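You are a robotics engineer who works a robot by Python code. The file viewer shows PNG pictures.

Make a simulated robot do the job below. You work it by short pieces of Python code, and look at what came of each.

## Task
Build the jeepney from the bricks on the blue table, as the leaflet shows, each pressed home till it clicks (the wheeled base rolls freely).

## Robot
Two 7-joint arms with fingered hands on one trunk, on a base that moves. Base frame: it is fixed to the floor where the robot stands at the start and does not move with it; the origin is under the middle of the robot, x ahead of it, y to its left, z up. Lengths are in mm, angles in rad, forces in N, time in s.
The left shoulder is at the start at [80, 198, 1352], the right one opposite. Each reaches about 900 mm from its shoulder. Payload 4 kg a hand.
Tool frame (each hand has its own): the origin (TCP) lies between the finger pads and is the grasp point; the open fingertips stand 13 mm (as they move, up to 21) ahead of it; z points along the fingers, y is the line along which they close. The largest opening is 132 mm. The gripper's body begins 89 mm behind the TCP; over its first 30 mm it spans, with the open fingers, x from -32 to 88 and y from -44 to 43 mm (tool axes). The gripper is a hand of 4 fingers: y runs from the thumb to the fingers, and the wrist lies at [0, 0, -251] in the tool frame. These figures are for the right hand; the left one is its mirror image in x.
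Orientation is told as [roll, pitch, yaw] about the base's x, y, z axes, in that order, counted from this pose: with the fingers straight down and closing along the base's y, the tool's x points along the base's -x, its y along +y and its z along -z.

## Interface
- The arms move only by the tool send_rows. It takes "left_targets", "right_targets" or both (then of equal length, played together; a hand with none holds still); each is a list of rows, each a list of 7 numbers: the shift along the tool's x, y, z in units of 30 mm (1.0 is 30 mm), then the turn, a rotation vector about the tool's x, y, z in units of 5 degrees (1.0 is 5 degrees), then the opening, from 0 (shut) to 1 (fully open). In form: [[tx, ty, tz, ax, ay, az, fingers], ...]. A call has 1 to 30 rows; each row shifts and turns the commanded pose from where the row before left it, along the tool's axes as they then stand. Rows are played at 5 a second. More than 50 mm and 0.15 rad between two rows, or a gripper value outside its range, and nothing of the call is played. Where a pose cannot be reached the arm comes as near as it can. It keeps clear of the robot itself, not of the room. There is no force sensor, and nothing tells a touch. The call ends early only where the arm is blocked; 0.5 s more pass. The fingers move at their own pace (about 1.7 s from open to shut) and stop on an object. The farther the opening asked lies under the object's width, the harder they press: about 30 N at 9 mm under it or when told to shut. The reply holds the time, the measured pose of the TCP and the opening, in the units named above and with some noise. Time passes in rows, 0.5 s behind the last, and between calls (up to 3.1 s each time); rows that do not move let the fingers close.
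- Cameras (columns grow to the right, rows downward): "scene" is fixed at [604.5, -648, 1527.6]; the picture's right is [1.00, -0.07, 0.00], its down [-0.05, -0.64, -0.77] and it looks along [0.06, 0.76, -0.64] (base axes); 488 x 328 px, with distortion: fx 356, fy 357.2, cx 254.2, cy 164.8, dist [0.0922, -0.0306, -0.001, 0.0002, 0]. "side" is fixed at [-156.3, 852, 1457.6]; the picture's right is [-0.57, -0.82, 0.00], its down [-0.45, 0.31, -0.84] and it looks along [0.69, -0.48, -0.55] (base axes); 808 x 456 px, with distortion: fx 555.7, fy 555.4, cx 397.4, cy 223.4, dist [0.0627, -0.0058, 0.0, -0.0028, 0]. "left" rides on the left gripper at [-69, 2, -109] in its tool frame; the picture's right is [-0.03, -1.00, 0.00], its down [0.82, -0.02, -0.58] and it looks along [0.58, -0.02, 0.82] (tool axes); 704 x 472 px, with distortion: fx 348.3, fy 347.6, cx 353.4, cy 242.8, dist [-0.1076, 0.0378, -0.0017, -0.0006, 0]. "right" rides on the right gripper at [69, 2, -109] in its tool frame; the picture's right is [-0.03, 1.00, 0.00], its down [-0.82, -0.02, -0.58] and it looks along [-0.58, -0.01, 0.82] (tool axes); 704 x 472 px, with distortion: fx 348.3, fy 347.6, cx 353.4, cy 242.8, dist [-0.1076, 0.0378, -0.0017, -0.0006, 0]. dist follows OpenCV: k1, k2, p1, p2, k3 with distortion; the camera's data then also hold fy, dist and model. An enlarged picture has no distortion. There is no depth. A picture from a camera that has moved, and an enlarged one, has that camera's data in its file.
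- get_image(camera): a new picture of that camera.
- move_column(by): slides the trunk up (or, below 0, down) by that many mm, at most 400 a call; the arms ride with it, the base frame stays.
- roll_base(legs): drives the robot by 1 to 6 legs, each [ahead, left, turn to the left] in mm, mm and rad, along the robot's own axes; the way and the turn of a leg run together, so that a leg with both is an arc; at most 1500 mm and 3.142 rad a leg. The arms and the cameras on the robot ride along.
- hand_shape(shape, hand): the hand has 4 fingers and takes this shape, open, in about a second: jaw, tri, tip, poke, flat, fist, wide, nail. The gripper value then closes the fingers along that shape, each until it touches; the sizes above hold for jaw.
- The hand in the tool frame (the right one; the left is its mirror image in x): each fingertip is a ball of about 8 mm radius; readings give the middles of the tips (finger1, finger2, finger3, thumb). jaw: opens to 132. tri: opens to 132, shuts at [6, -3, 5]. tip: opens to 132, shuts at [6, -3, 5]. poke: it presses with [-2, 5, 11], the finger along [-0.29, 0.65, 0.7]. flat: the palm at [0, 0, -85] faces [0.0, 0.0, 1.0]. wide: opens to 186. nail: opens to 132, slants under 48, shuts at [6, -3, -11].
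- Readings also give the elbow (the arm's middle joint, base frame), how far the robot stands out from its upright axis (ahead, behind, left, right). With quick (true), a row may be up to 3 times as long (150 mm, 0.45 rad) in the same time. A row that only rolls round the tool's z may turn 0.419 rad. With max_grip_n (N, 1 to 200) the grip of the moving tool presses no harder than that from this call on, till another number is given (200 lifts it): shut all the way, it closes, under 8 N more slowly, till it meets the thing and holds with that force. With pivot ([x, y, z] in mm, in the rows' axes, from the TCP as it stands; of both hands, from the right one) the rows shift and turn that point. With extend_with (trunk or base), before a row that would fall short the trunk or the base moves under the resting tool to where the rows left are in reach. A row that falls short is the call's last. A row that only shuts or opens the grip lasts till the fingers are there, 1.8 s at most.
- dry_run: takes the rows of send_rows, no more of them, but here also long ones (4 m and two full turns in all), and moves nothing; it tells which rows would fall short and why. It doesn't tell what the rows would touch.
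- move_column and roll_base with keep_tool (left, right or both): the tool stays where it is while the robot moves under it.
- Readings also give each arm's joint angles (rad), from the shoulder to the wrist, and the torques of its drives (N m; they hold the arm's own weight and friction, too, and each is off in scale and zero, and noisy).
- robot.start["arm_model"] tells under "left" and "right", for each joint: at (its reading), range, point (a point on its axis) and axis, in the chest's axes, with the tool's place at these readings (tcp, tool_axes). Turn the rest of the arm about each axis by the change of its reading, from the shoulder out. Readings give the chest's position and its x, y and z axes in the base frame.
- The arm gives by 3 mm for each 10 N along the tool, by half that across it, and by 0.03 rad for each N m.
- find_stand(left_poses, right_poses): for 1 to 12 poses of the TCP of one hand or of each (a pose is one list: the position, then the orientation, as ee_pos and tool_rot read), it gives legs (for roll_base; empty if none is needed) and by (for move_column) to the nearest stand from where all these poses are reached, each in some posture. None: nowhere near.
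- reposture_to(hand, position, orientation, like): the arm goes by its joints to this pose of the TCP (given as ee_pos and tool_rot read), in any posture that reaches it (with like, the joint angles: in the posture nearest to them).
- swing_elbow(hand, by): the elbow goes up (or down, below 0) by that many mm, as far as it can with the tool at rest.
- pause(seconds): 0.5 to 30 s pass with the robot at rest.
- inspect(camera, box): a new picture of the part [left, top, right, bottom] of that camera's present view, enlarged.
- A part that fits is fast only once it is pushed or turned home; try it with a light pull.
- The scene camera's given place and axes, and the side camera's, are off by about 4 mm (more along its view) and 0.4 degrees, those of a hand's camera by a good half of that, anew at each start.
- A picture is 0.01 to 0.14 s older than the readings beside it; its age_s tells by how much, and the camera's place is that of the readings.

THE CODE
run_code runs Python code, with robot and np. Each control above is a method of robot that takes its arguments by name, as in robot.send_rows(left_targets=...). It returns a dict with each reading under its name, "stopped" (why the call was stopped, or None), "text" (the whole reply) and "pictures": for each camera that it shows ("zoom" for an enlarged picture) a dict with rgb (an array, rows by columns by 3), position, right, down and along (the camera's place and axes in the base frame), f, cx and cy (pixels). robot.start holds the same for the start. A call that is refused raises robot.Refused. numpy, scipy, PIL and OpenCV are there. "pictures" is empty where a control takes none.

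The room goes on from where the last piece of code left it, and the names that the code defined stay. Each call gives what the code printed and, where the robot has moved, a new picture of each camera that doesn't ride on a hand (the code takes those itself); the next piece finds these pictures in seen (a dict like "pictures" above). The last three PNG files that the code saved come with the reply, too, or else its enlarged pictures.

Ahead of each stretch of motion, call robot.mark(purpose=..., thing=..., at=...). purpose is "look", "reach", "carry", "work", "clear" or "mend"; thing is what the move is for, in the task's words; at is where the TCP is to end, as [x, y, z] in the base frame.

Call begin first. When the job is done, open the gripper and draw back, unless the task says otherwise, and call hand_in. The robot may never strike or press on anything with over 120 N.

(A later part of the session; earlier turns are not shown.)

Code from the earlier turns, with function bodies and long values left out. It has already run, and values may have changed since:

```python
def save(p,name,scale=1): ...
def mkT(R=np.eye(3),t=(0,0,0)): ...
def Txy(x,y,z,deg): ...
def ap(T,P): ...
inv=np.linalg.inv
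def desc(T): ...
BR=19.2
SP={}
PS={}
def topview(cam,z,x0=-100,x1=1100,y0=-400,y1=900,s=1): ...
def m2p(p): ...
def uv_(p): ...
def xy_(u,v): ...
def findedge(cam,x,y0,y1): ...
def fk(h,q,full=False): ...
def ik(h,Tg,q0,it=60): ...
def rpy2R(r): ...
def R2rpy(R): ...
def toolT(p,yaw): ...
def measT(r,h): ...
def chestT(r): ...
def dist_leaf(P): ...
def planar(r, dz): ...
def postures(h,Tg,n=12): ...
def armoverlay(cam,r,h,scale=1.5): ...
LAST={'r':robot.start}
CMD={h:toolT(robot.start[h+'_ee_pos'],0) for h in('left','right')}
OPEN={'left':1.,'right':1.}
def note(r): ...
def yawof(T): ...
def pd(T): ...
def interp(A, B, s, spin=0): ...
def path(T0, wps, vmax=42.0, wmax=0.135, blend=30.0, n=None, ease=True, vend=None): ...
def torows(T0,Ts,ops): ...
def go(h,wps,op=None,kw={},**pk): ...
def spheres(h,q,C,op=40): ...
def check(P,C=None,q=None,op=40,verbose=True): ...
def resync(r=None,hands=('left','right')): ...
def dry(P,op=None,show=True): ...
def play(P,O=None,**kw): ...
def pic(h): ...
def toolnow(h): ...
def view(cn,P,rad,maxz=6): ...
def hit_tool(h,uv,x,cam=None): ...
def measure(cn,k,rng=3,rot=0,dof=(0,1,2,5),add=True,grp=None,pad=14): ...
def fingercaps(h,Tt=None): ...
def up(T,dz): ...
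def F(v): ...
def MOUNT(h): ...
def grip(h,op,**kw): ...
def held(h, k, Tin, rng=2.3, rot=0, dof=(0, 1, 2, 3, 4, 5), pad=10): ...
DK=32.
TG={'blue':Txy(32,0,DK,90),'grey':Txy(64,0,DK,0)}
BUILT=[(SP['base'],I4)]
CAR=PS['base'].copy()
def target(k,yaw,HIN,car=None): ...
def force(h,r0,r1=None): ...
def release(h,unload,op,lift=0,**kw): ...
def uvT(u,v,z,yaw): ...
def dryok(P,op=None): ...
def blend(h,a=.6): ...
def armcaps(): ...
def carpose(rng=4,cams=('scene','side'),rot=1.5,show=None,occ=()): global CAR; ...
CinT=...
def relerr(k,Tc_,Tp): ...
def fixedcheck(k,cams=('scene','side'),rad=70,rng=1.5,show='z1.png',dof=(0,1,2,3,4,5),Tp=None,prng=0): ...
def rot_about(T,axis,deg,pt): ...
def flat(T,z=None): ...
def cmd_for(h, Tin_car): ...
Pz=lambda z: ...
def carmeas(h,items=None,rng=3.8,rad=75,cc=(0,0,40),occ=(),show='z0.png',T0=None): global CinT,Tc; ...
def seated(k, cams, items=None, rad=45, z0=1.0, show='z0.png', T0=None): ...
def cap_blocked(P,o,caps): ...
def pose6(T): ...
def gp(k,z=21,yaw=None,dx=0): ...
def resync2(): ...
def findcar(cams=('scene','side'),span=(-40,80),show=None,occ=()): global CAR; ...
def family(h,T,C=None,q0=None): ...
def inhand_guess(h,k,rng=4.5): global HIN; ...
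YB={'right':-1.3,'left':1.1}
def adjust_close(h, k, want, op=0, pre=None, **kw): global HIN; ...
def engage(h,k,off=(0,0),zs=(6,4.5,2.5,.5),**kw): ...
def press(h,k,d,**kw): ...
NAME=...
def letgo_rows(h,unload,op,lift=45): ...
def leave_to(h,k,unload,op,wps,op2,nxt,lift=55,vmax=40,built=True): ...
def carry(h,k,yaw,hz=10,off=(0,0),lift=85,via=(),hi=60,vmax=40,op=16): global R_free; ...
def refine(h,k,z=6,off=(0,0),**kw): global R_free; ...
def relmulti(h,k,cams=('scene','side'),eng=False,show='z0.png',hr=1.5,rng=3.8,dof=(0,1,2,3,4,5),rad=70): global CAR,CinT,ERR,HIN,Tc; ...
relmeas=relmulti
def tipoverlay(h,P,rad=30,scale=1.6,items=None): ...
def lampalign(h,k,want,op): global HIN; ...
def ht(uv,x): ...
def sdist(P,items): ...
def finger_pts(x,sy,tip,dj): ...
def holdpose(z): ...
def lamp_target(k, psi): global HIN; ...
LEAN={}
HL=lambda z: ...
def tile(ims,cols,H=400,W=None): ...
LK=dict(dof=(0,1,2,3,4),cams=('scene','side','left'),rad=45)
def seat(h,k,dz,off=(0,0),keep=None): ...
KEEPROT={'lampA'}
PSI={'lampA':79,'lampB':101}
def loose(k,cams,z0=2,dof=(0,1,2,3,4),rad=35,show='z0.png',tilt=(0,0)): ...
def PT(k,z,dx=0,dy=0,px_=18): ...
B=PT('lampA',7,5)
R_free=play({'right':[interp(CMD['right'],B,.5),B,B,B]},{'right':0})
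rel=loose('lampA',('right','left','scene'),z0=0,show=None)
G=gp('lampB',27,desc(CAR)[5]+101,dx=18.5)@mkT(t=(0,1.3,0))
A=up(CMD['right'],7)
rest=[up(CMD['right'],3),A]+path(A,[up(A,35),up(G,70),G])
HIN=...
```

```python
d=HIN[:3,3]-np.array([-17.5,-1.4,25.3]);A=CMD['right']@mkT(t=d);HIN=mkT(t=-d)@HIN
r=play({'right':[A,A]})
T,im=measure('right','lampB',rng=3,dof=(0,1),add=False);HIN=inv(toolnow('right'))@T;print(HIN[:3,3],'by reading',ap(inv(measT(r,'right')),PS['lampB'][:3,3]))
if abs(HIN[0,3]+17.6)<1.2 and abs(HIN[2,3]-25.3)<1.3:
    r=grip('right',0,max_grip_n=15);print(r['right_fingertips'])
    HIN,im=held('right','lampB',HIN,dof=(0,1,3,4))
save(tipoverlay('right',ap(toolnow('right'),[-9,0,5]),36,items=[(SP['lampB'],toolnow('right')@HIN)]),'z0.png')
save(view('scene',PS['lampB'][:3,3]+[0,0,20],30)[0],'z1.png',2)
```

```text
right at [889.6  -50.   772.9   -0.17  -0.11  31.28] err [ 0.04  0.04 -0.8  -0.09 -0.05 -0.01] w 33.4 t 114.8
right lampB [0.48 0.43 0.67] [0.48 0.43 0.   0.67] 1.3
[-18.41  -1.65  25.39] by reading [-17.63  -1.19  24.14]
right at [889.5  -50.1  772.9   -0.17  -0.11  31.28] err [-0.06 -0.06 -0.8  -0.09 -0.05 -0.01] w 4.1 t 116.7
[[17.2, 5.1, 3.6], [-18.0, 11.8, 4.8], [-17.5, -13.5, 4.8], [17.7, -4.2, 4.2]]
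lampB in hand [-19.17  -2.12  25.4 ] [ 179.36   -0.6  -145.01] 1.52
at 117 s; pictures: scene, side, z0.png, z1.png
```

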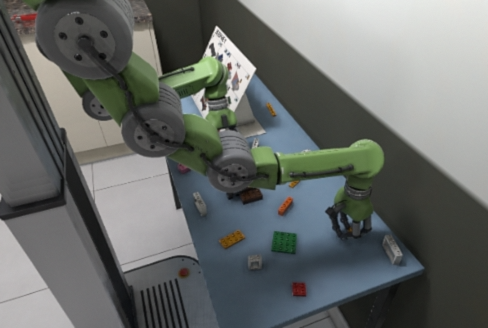

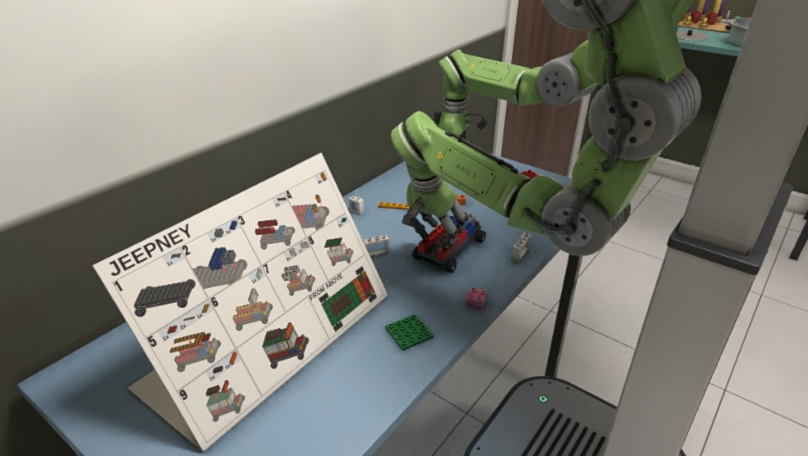

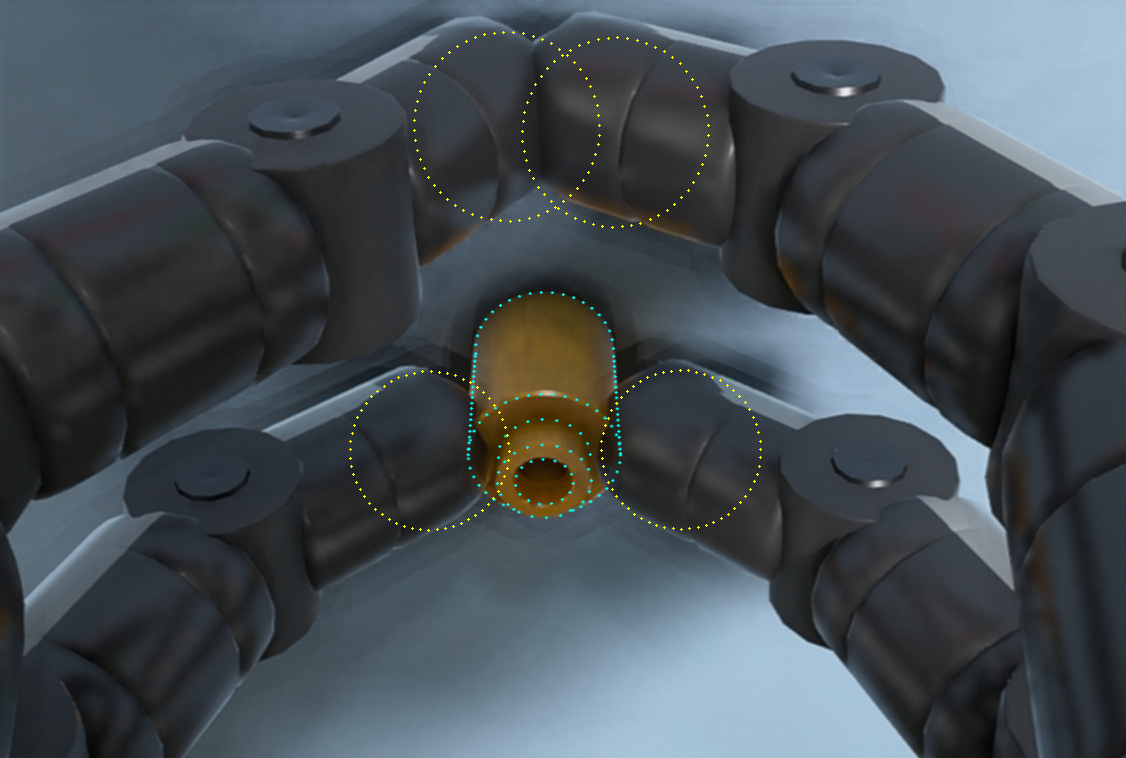

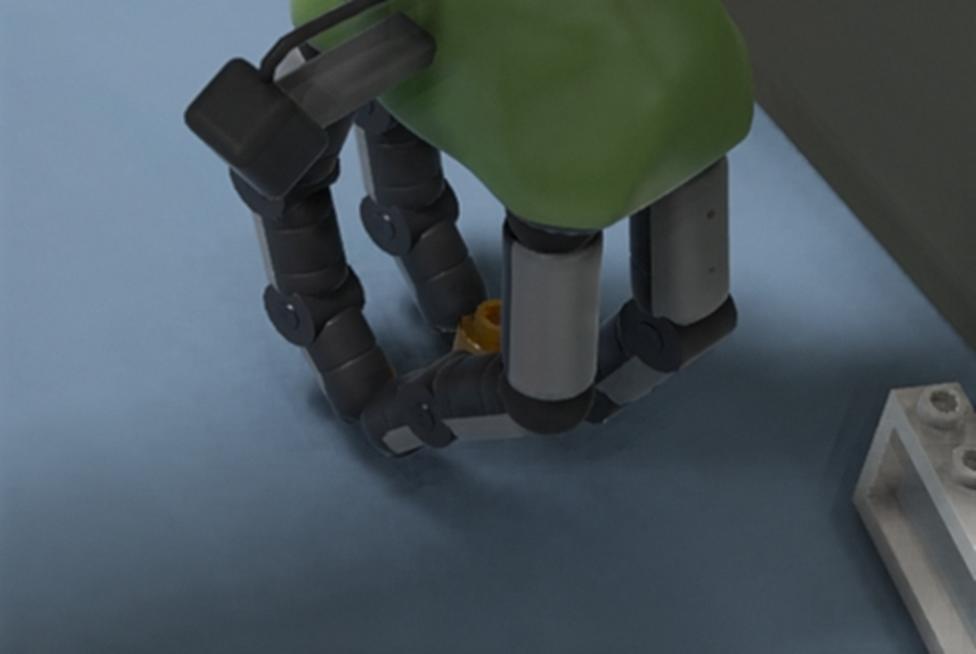

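```python
robot.mark(purpose='carry',thing=NAME['lampB'],at=F(ap(CAR,[72,-42,56])))
A=CMD['right'];r=play({'right':[up(A,3),up(A,8)]});print(r['right_fingertips'])
HIN,im=held('right','lampB',HIN,dof=(0,1,2,3,4))
save(tipoverlay('right',ap(toolnow('right'),[-9,0,5]),36,items=[(SP['lampB'],toolnow('right')@HIN)]),'z0.png',.8)
```

```text
right at [889.7  -50.3  780.6   -0.17  -0.17  31.28] err [ 0.14 -0.26 -1.1  -0.09 -0.1  -0.01] w 4.1 t 117.6
[[17.2, 5.1, 3.6], [-18.0, 11.8, 4.8], [-17.5, -13.5, 4.8], [17.7, -4.2, 4.2]]
lampB in hand [-18.94  -2.06  24.9 ] [ 179.55   -0.51 -145.01] 1.54
at 118 s; pictures: scene, side, z0.png
```

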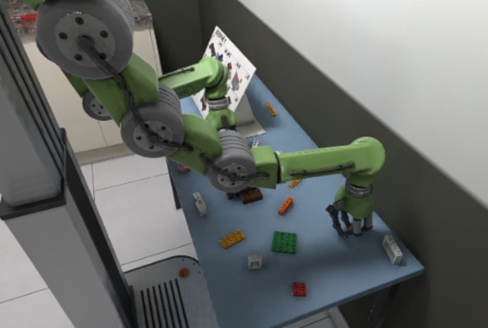

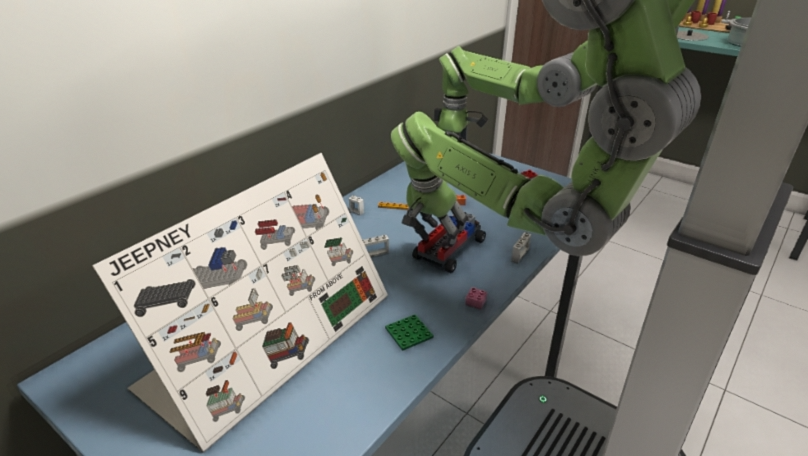

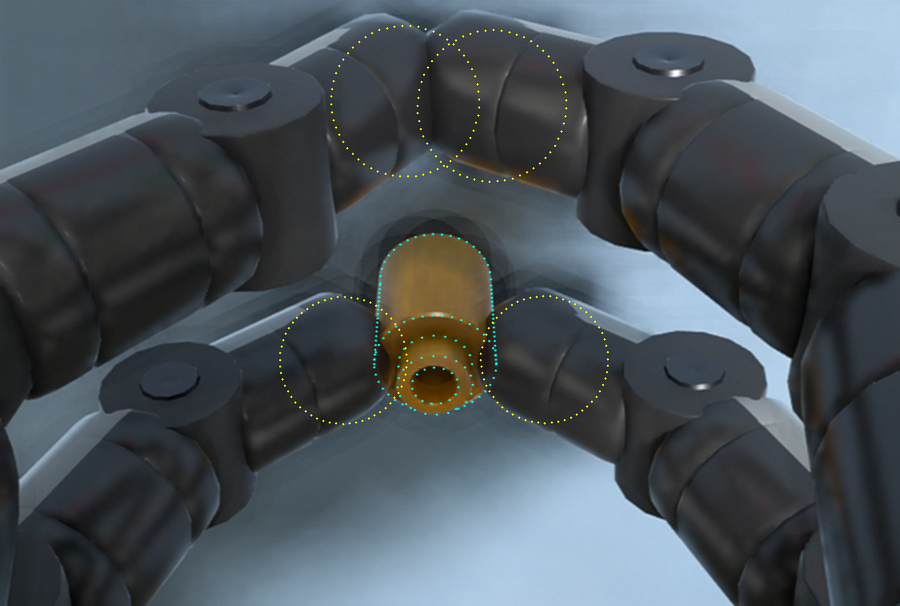

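```python
HIN[:3,3]+=[.8,0,-1.1]
G=lamp_target('lampB',103);print(pd(G))
G2=mkT(t=-3.5*CAR[:3,1]+1.*CAR[:3,0])@G;A=CMD['right']
P={'right':path(A,[up(A,75),up(G2,65),up(G2,13)],vmax=36)};check(P,op=16)
if dry(P):
    R_free=play(P);relmeas('right','lampB',**LK)
```

```text
[579.1  110.13 804.44   0.08  -0.68  33.37]
{'leaf': 257.66, 'wall': 98.89, 'arms': 62.79, 'ik': 0.01, 'j7': 1.12} {'right': array([-0.64, -0.42,  0.48,  1.75,  2.32,  2.26,  1.12])}
DRY: every row is in reach
right at [578.6  107.3  816.6    0.11  -0.69  33.23] err [ 2.43 -0.67 -0.84  0.04 -0.01 -0.14] w 4.1 t 121.9
hand only [ 1.77 -2.79 12.17  1.28  0.12 -0.38] 
all cams  [ 1.85 -3.23 12.86  1.68  0.18 -0.38] 1.47 car scores 1.39 1.3 1.22 1.48 HIN [-17.53  -1.99  22.5 ] car [593.04 194.42 -69.63]
at 122 s; pictures: scene, side, z0.png
```

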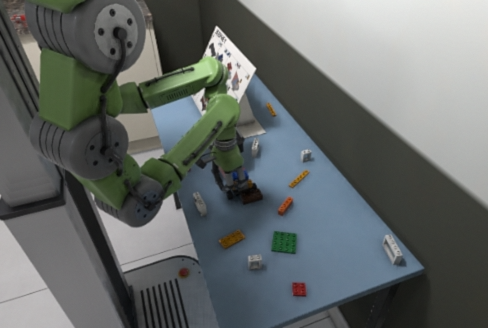

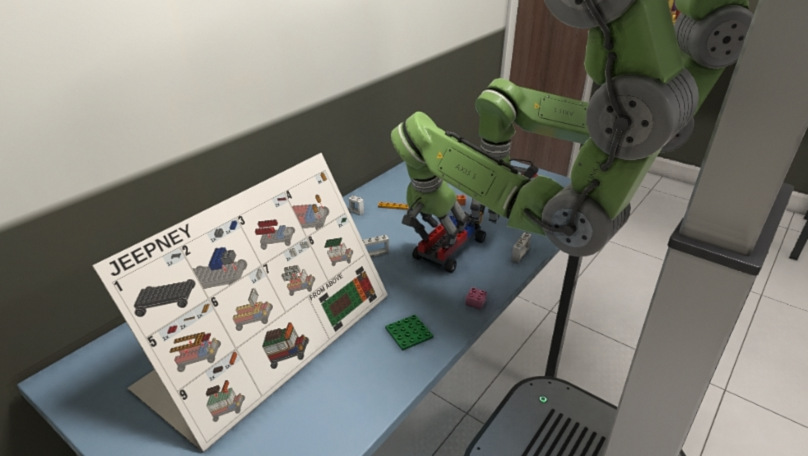

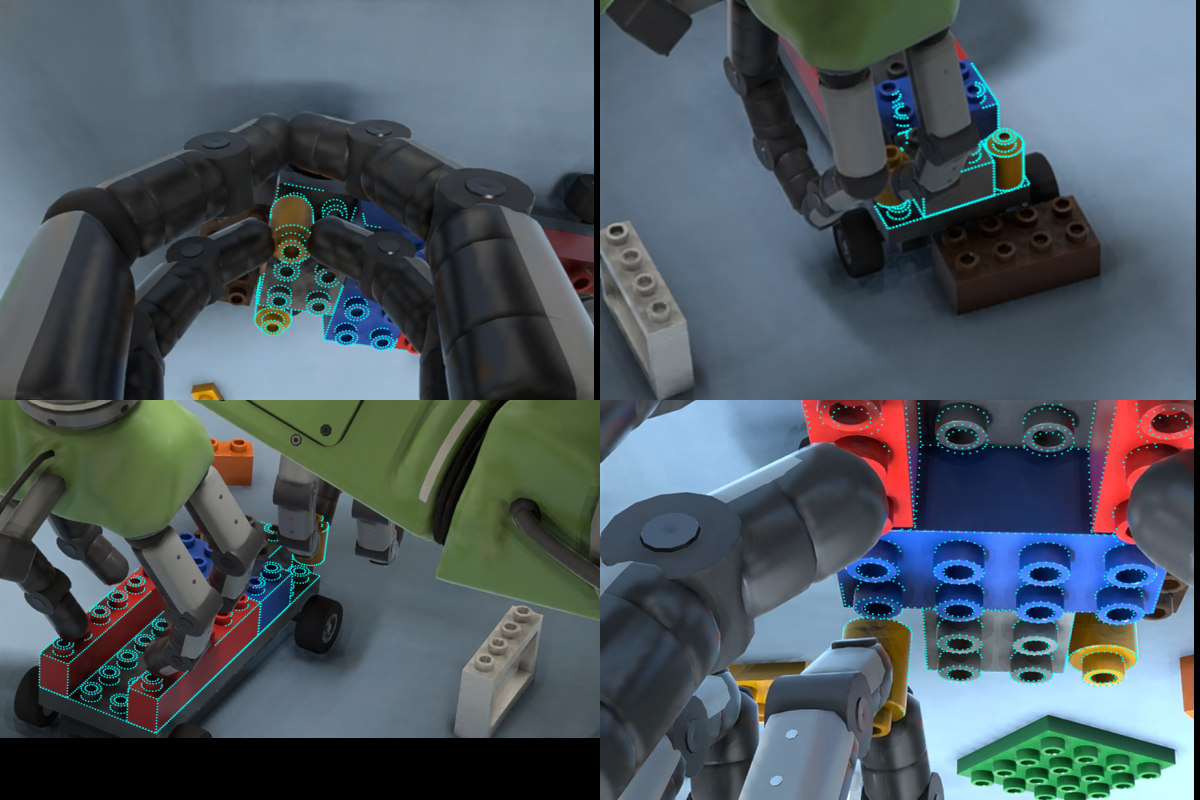

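```python
LEAN['lampB']=1.
refine('right','lampB',6.2,(0,-.5),**LK);KEEPROT.add('lampB')
if np.abs(ERR[:2]).max()<1.3:
    r=engage('right','lampB',(0,.05),zs=(5.3,4.5,3,1.3),**LK)
```

```text
right at [579.3  108.2  810.1    1.32   0.74  33.69] err [ 0.48 -2.33 -1.17  0.07 -0.02 -0.08] w 4.1 t 122.8
hand only [-0.61 -0.73  5.25 -0.37  1.02  0.13] 
all cams  [-0.64 -0.47  5.1  -0.01  1.03  0.12] 1.55 car scores 1.44 1.32 1.24 1.47 HIN [-18.1   -2.03  23.15] car [593.04 194.42 -69.63]
right at [581.9  109.3  805.7    1.09   0.69  33.75] err [ 2.37 -0.83 -1.76 -0.16 -0.08 -0.03] w 4.1 t 124.1
hand only [ 0.01  0.32  3.08 -0.56  0.52  0.25] 
all cams  [ 0.03  0.3   3.16 -0.53  0.5   0.25] 1.49 car scores 1.44 1.3 1.22 1.47 HIN [-17.69  -2.17  22.82] car [593.1  193.97 -69.72]
F [ 1.55  3.21 -5.33]
at 124 s; pictures: scene, side, z0.png
```

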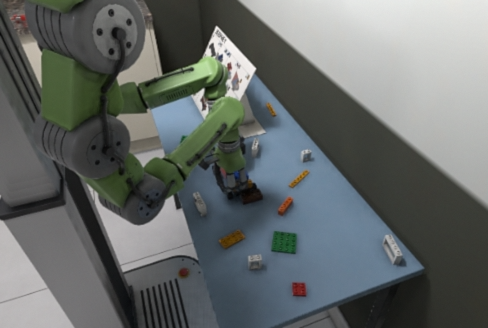

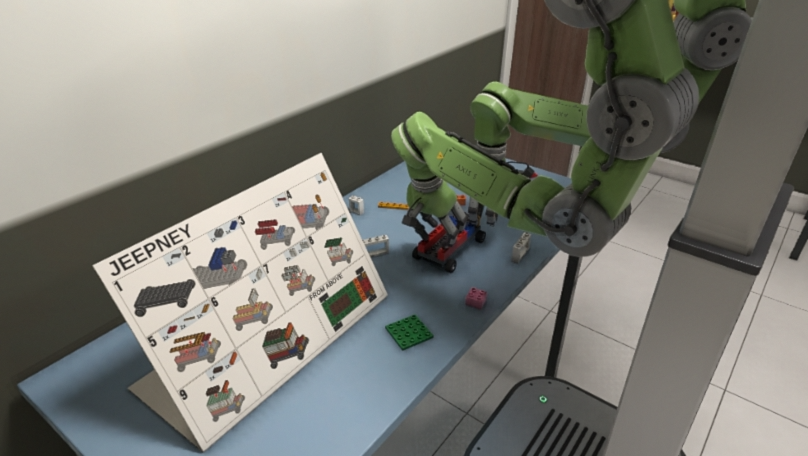

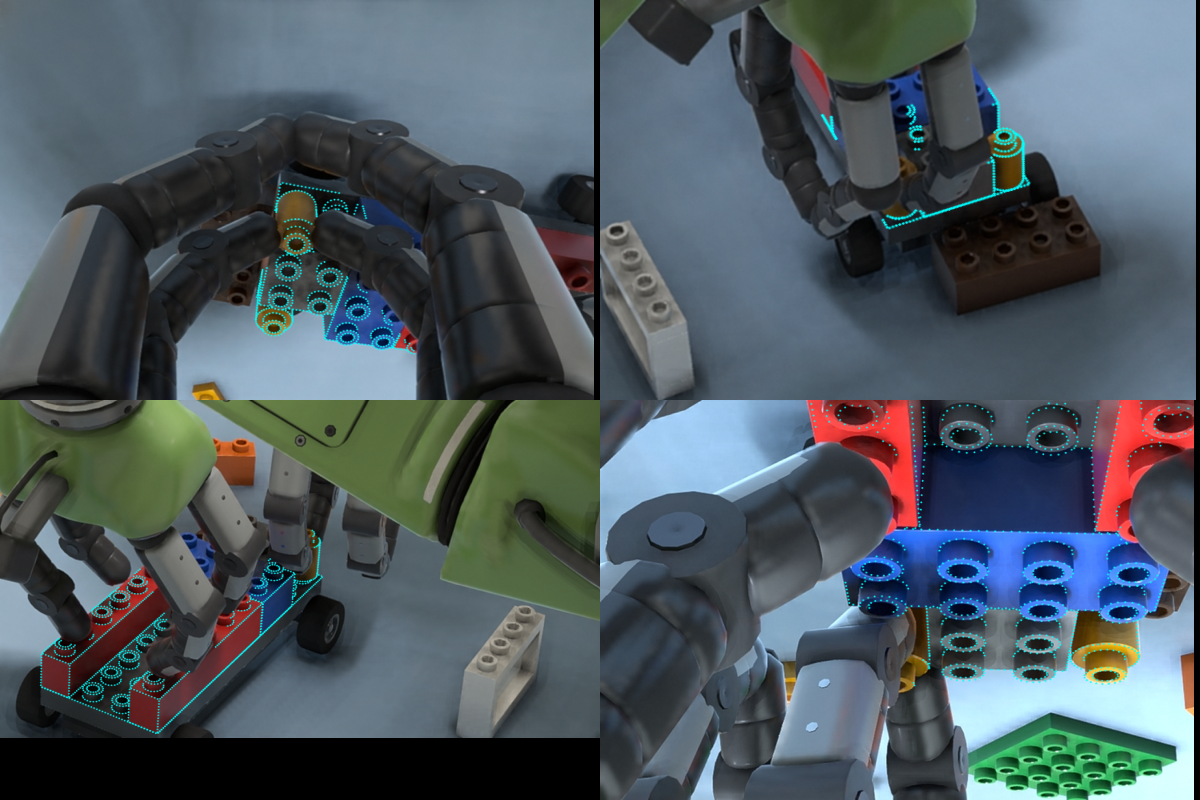

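```python
r=press('right','lampB',5.5,**LK)
```

```text
right at [581.6  109.4  803.8    1.38   0.17  33.69] err [ 2.07 -0.73  1.84  0.12 -0.6  -0.08] w 4.5 t 125.1
hand only [-0.21  0.61  0.21 -0.19  3.73  0.22] 
all cams  [-0.24  0.67  0.08 -0.46  3.75  0.23] 1.43 car scores 1.47 1.35 1.22 1.48 HIN [-18.32  -1.59  23.08] car [593.04 194.25 -69.69]
F [  1.9    1.4  -11.33] [[17.2, 5.1, 3.6], [-18.0, 11.8, 4.8], [-17.4, -14.0, 5.6], [17.7, -4.2, 4.2]]
at 125 s; pictures: scene, side, z0.png
```

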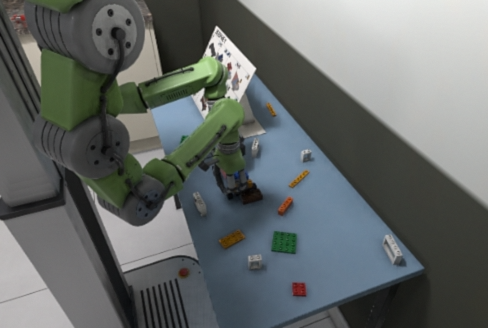

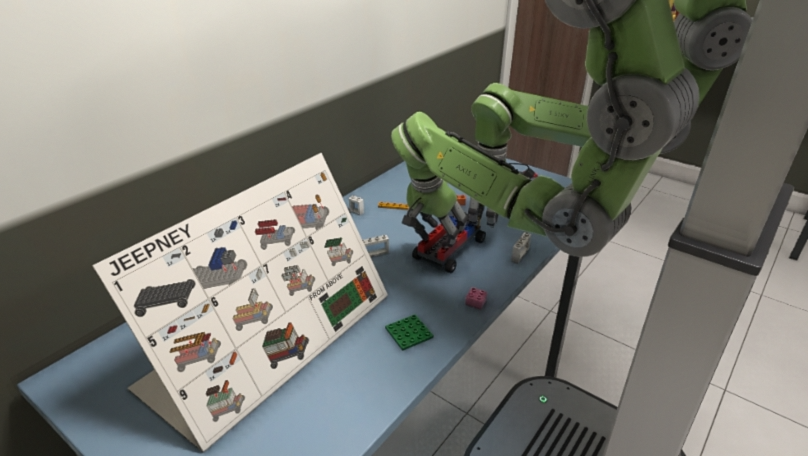

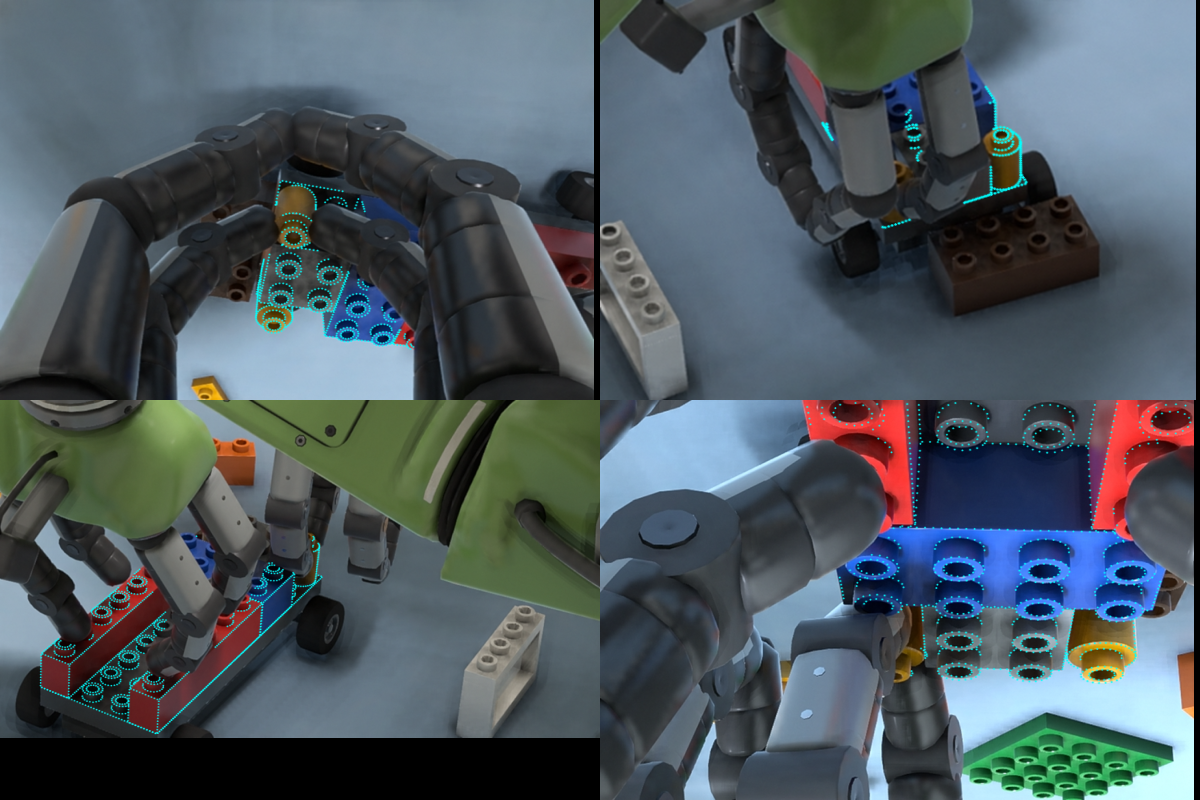

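```python
A=up(CMD['right'],3.8)
r=play({'right':[up(CMD['right'],2),A,A,up(A,.7),up(A,1.5),up(A,2.5),up(A,6),up(A,14),up(A,24)]},{'right':[0,0,19]})
carmeas('right',BUILT,cc=(60,-10,50),show=None)
rel=loose('lampB',('right','left','scene','side'),z0=1,tilt=(0,3))
```

```text
right at [581.4  109.8  829.7    1.32   0.86  33.69] err [ 1.87 -0.33 -0.06  0.07  0.09 -0.08] w 19.7 t 127.9
car moved [ 0.76  0.38  1.66 -0.21  0.22  0.32] 1.26 tool in car [ 73.88 -40.55  79.99   0.95   0.68 103.06]
right 1.25; left 1.76; scene 1.22; side 1.24; lampB [-0.07  0.23  0.71 -0.58  5.67  0.02] 1.23
at 128 s; pictures: scene, side, z0.png
```

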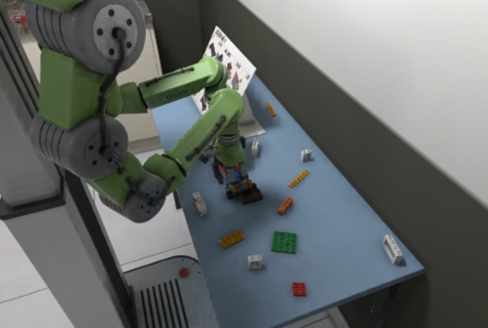

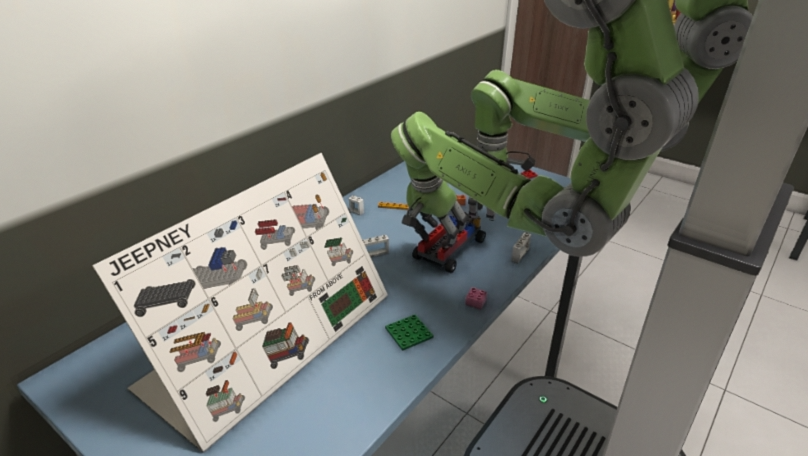

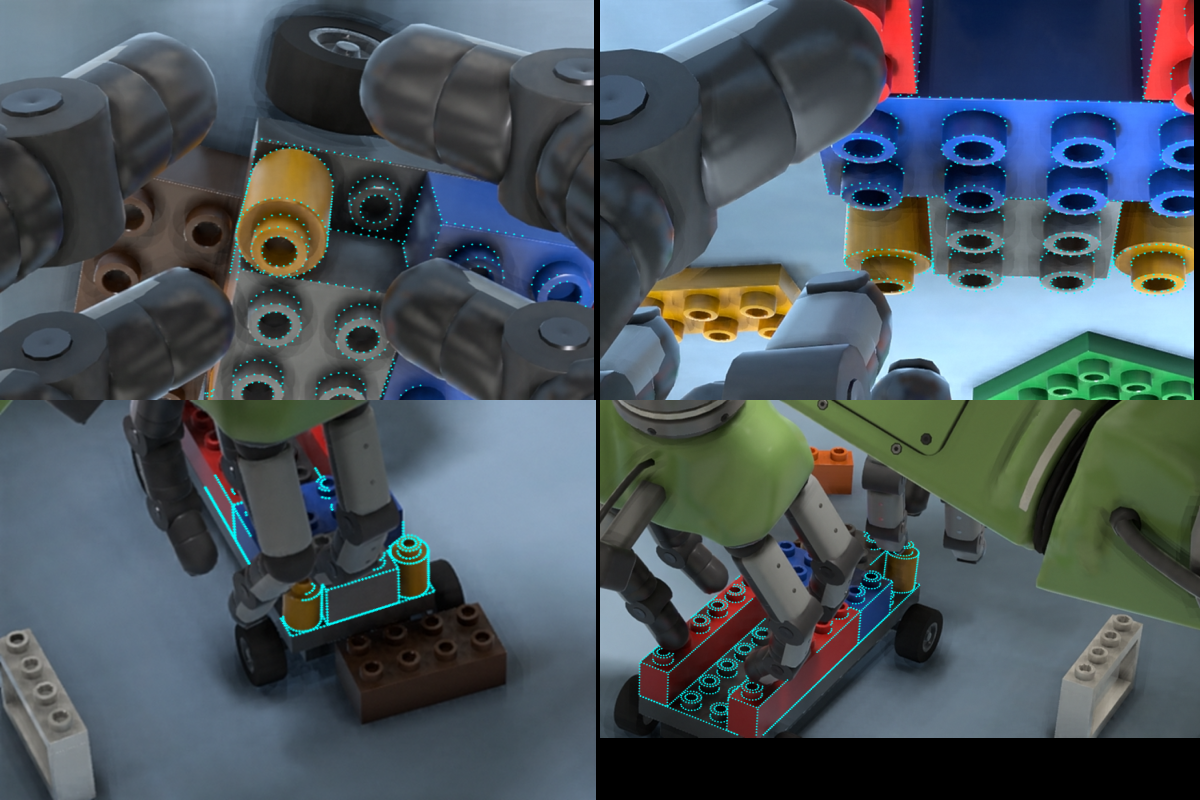

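```python
B=PT('lampB',7,2.3,0,-18)
R_free=play({'right':[interp(CMD['right'],B,.4),interp(CMD['right'],B,.8),B,B]},{'right':0})
carmeas('right',BUILT,cc=(60,-10,50),show=None)
print('tips in car',ap(inv(CinT),np.array(R_free['right_fingertips'])[[1,2]]+[.5,-1.3,0]),'stud top',ap(rel,[0,0,23.5]))
r=play({'right':[PT('lampB',z,dx,0,-18) for z,dx in ((4.5,2.4),(2.5,2.2),(1,1),(-.5,0),(-3,0),(-5.5,0))]});print('F',force('right',R_free))
rel=loose('lampB',('right','left','scene','side'),z0=0)
```

```text
right at [580.6  107.8  823.1    0.57   0.06  31.86] err [ 1.03  0.28 -1.66  0.28 -0.04  0.15] w 0.1 t 129.2
car moved [0.92 0.02 1.64 0.08 0.25 0.15] 1.17 tool in car [ 76.25 -41.64  74.42   0.37   0.17 101.39]
tips in car [[ 69.43 -25.18  68.4 ]
 [ 80.25 -21.67  69.12]] stud top [ 74.25 -23.53  56.09]
right at [579.2  110.1  818.3    0.    -0.69  31.34] err [ 0.18  0.46  5.46  0.07 -0.61  0.03] w 0.1 t 130.9
F [  0.86  -1.18 -12.13]
right 1.17; left 1.75; scene 1.29; side 1.25; lampB [-0.18 -0.25 -0.2  -0.56  0.21 -0.  ] 1.3
at 131 s; pictures: scene, side, z0.png
```

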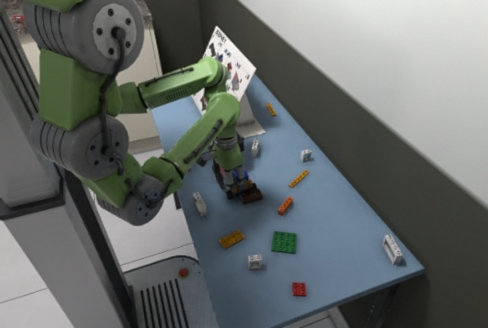

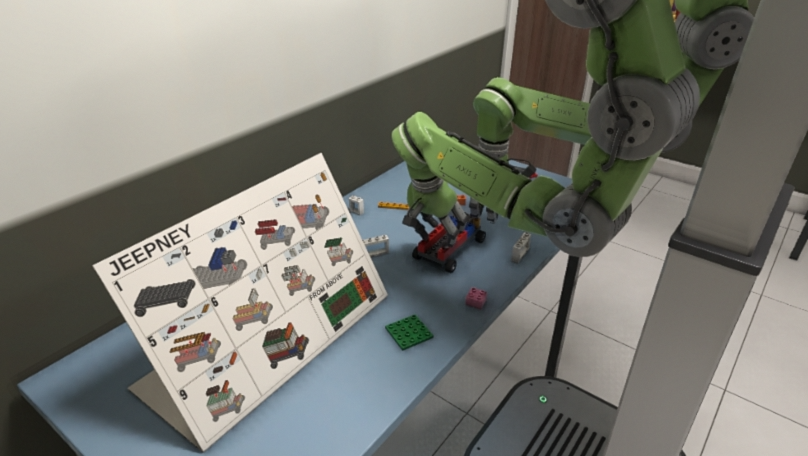

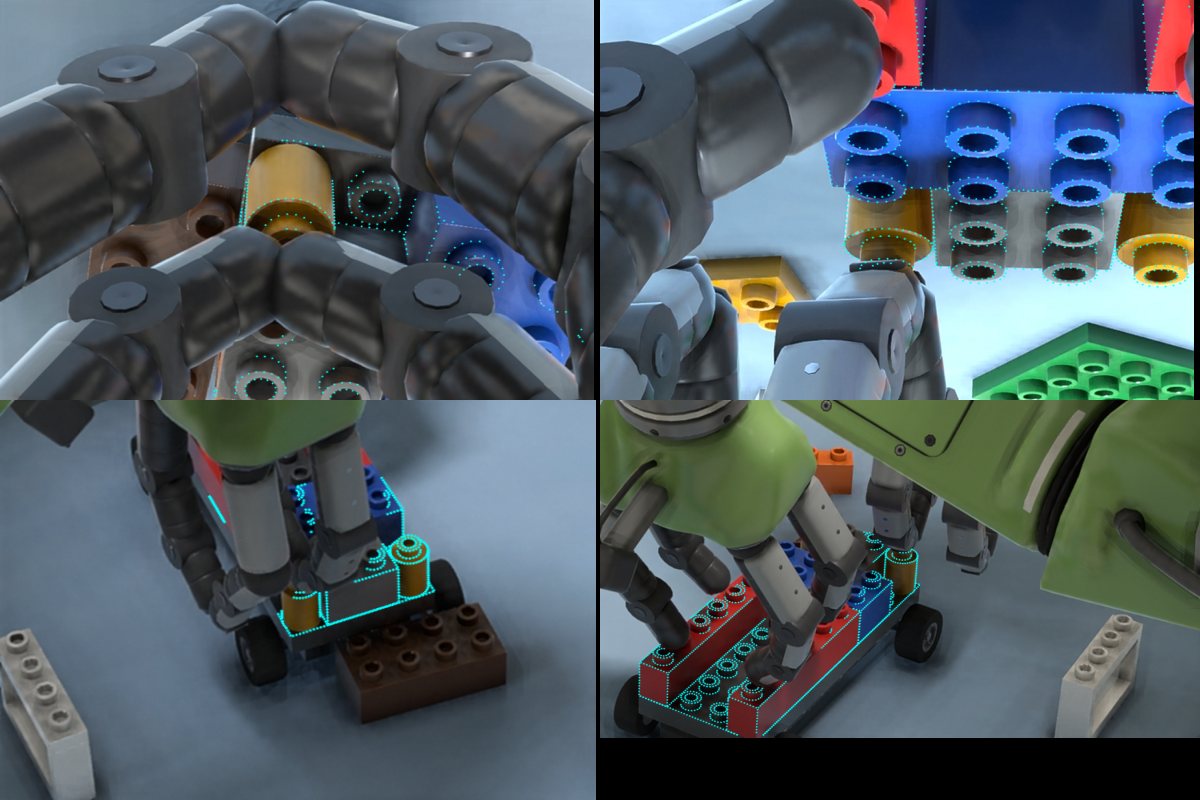

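```python
BUILT.append((SP['lampB'],TG['lampB']))
TG['r22']=Txy(64,0,DK+BR,0);TG['y24']=Txy(32,0,DK+BR,90);TG['y6a']=Txy(-32,24,DK+BR,0);TG['y6b']=Txy(-32,-24,DK+BR,0)
G=gp('r22',16,desc(PS['r22'])[5]+90,dx=12)@mkT(t=(0,1.3,0))
A=up(CMD['right'],7.5)
rest=[up(CMD['right'],3),A]+path(A,[up(A,40),uvT(200,200,850,60),up(G,60),G])
q=check({'right':rest},op=48);_,pp,_=fk('right',q['right'],True);print(pp[2],pp[3])
robot.mark(purpose='reach',thing=NAME['r22'],at=F(G[:3,3]))
if dry({'right':rest}):
    r=play({'right':rest},{'right':[0,0,0,48]});blend('right')
    inhand_guess('right','r22');print('by reading',ap(inv(measT(r,'right')),PS['r22'][:3,3]))
loose('lampA',('left','scene','side'),z0=0,show=None);loose('lampB',('left','scene','side'),z0=0,show='z1.png')
```

```text
{'leaf': 244.71, 'wall': 288.43, 'arms': 48.92, 'ik': 0.01, 'j7': 1.15} {'right': array([ 0.56, -0.32,  0.64,  1.27,  2.51,  1.95, -0.78])}
[  34.36 -170.12 -159.43] [ 108.41 -216.53 -307.3 ]
DRY: every row is in reach
right at [ 736.8  -209.6   764.7    -0.11    0.11   84.17] err [ 1.07 -0.05 -0.1  -0.11  0.11  0.12] w 48.3 t 134.7
right r22 [0.71 1.32 0.05] [0.65 0.69 0.94 0.06] 1.34
r22 in hand [-14.07  -0.47  15.87] [-179.77   -0.14  -89.85] 1.37
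by reading [-11.97  -0.23  15.88]
left 1.8; scene 1.33; side 1.26; lampA [ 0.24 -0.01 -0.23 -0.23 -0.5  -0.  ] 1.68
left 1.8; scene 1.37; side 1.25; lampB [ 0.1   0.19 -0.12  0.78 -0.19  0.  ] 1.62
at 135 s; pictures: scene, side, z0.png, z1.png
```

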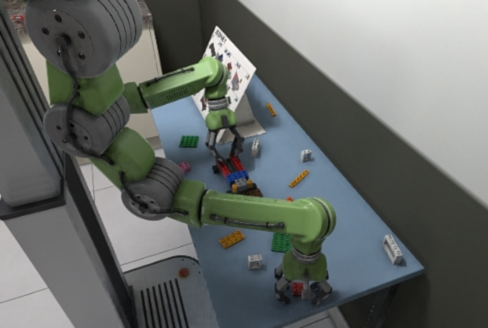

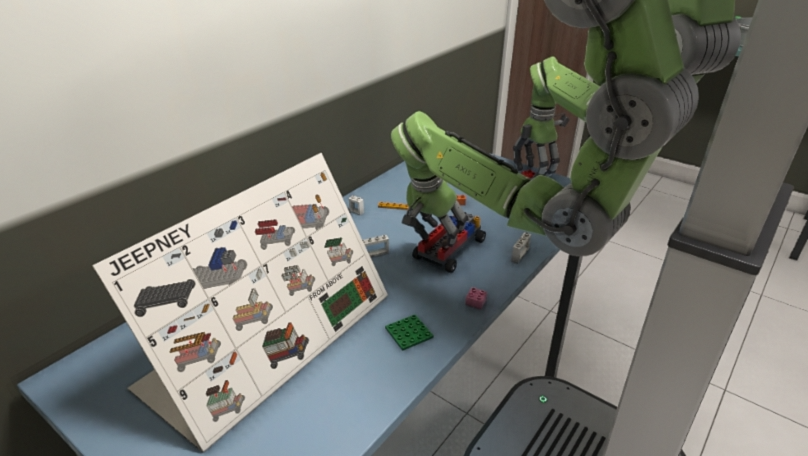

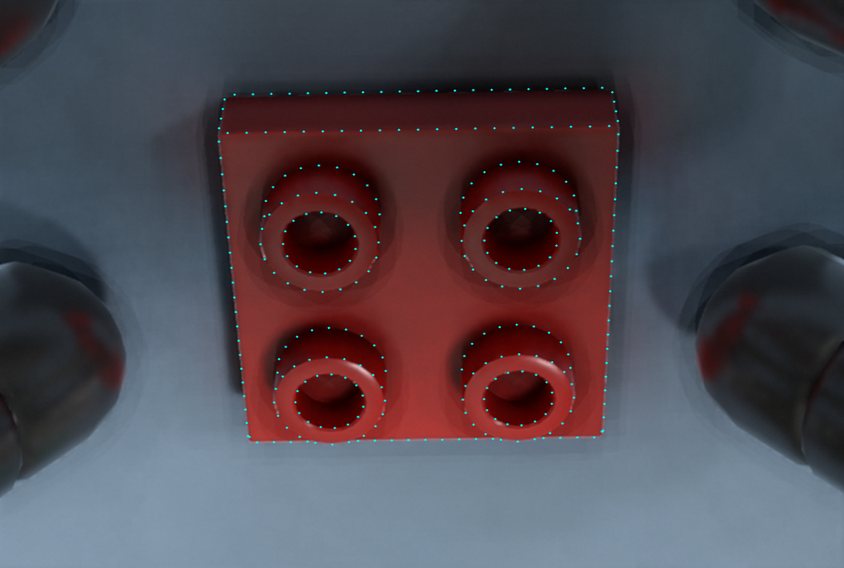

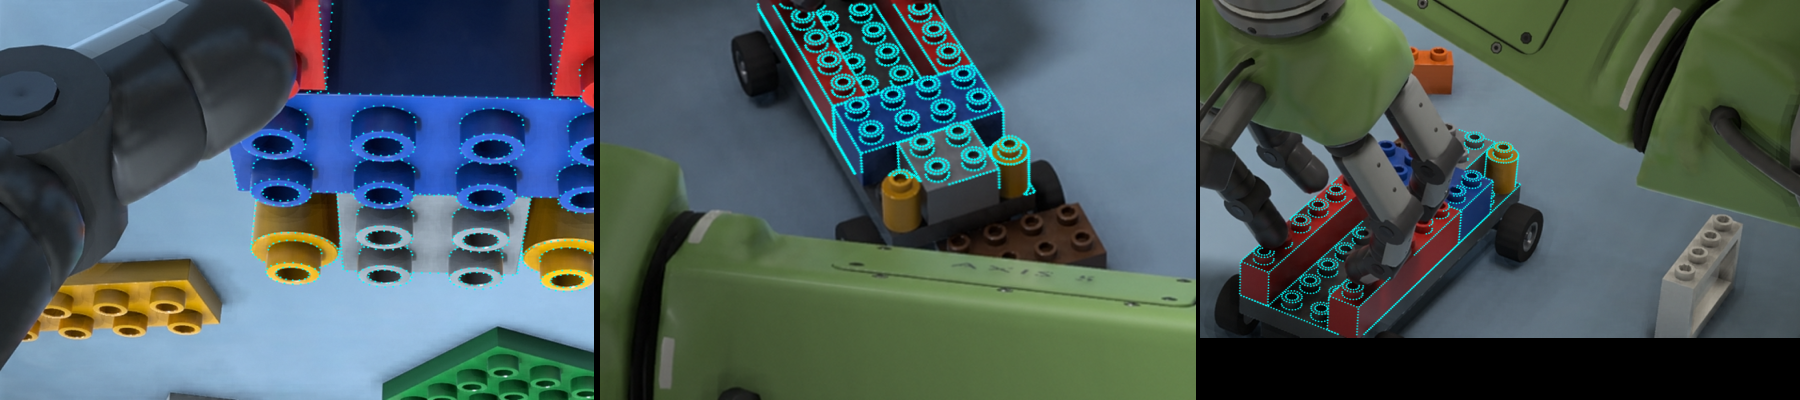

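```python
R0=LAST['r']
def adjust_close(h,k,want,op=0,pre=None,**kw):
    global HIN
    d=HIN[:3,3]-np.array([want[0],want[1]+YB[h],want[2]]);A=CMD[h]@mkT(t=d);HIN=mkT(t=-d)@HIN;o=OPEN[h]*132
    r=play({h:[A,A,A]},{h:[o,o,op]},**kw);print(r[h+'_fingertips'])
    HIN,im=held(h,k,HIN);save(im,'z0.png',.8);return r
r=adjust_close('right','r22',(-11.6,0,13.6),max_grip_n=20);print('F',force('right',R0))
save(view('scene',PS['r22'][:3,3]+[0,0,15],30)[0],'z1.png',2)
```

```text
Traceback (most recent call last):
  File "code97", line 7, in <module>
    r=adjust_close('right','r22',(-11.6,0,13.6),max_grip_n=20);print('F',force('right',R0))
  File "code97", line 5, in adjust_close
    r=play({h:[A,A,A]},{h:[o,o,op]},**kw);print(r[h+'_fingertips'])
  File "code23", line 12, in play
    for h in P: print(h,'at',pd(measT(r,h)),'err',pd(measT(r,h))-pd(CMD[h]),'w',r[h+'_gripper_width'],'t',r['clock'])
                                ~~~~~^^^^^
ValueError: matmul: Input operand 1 does not have enough dimensions (has 0, gufunc core with signature (n?,k),(k,m?)->(n?,m?) requires 1)
at 137 s; pictures: scene, side
```

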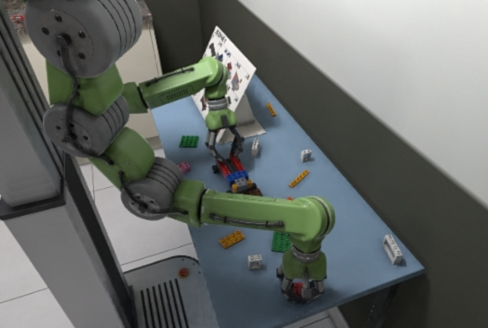

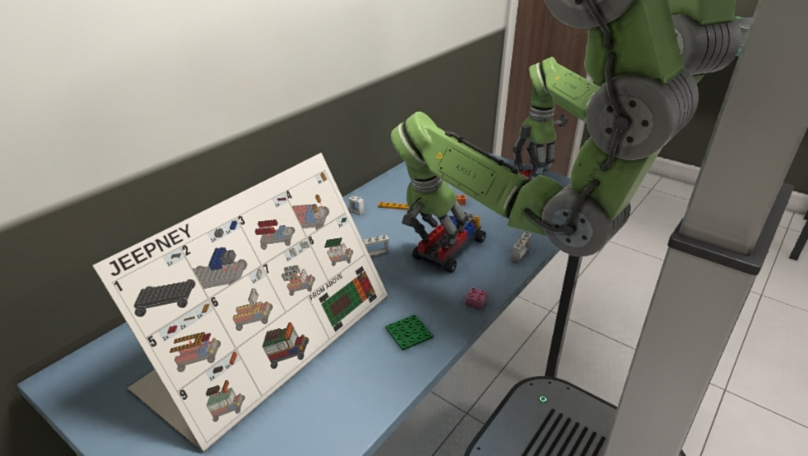

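```python
Rprev=R0;R0=np.diag([-1.,1,-1]);r=LAST['r']
print(r['right_fingertips'],pd(measT(r,'right'))-pd(CMD['right']),'F',force('right',Rprev))
HIN,im=held('right','r22',HIN);save(im,'z0.png',.8)
save(view('scene',PS['r22'][:3,3]+[0,0,15],30)[0],'z1.png',2)
```

```text
[[18.0, 8.2, 5.0], [-18.2, 22.3, 5.1], [-18.4, -23.3, 5.4], [17.7, -7.0, 6.0]] [ 2.36  0.56  0.71 -0.43  0.04  0.03] F [-5.18 -1.03 -0.3 ]
r22 in hand [-10.47  -1.67  15.41] [179.85  -0.64 -89.03] 1.38
at 137 s; pictures: z0.png, z1.png
```

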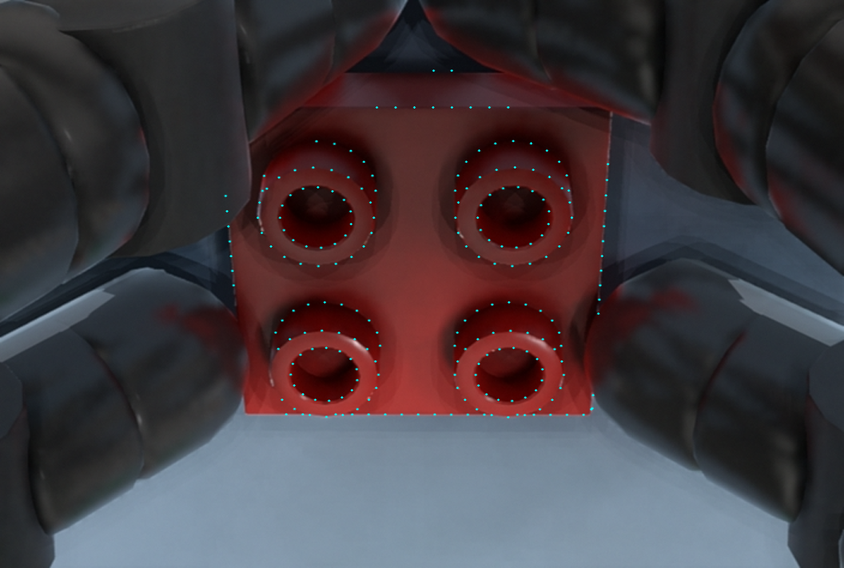

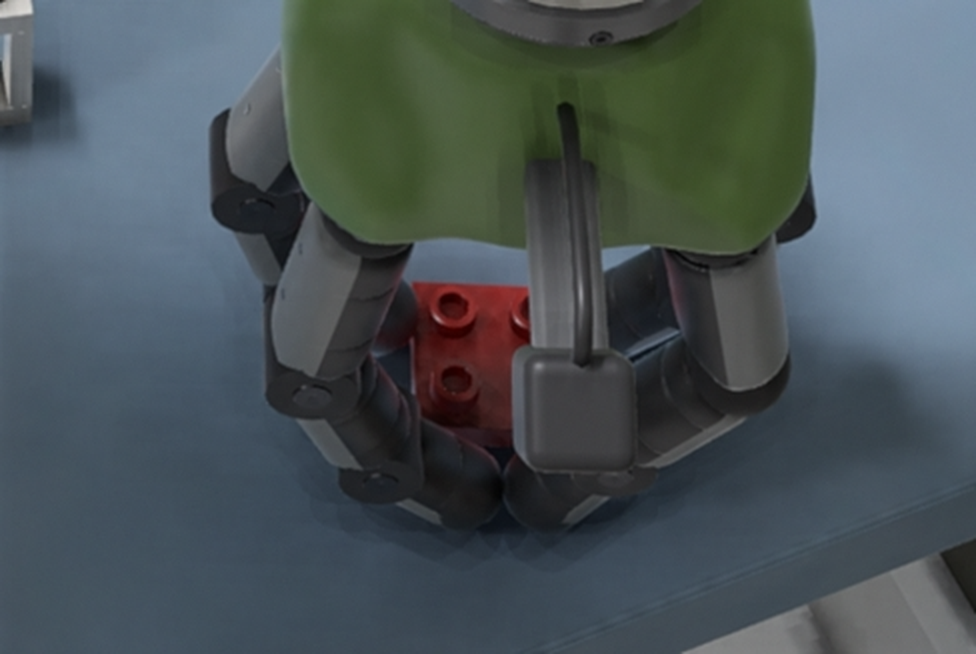

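```python
A=up(CMD['right'],-2);r=play({'right':[A,A,A]});print(r['right_fingertips'],'F',force('right',Rprev))
HIN,im=held('right','r22',HIN);save(im,'z0.png',.8)
```

```text
right at [ 739.   -206.9   764.7    -0.46   -0.06   84.28] err [ 3.16  0.46  4.01 -0.38 -0.19  0.14] w 7.0 t 138.0
[[18.2, 5.8, 4.7], [-18.0, 20.0, 4.4], [-17.5, -21.4, 5.1], [17.3, -5.4, 5.2]] F [-2.1  -2.67 -4.98]
r22 in hand [-10.34  -1.79  14.86] [179.71  -0.88 -89.3 ] 1.44
at 138 s; pictures: scene, side, z0.png
```

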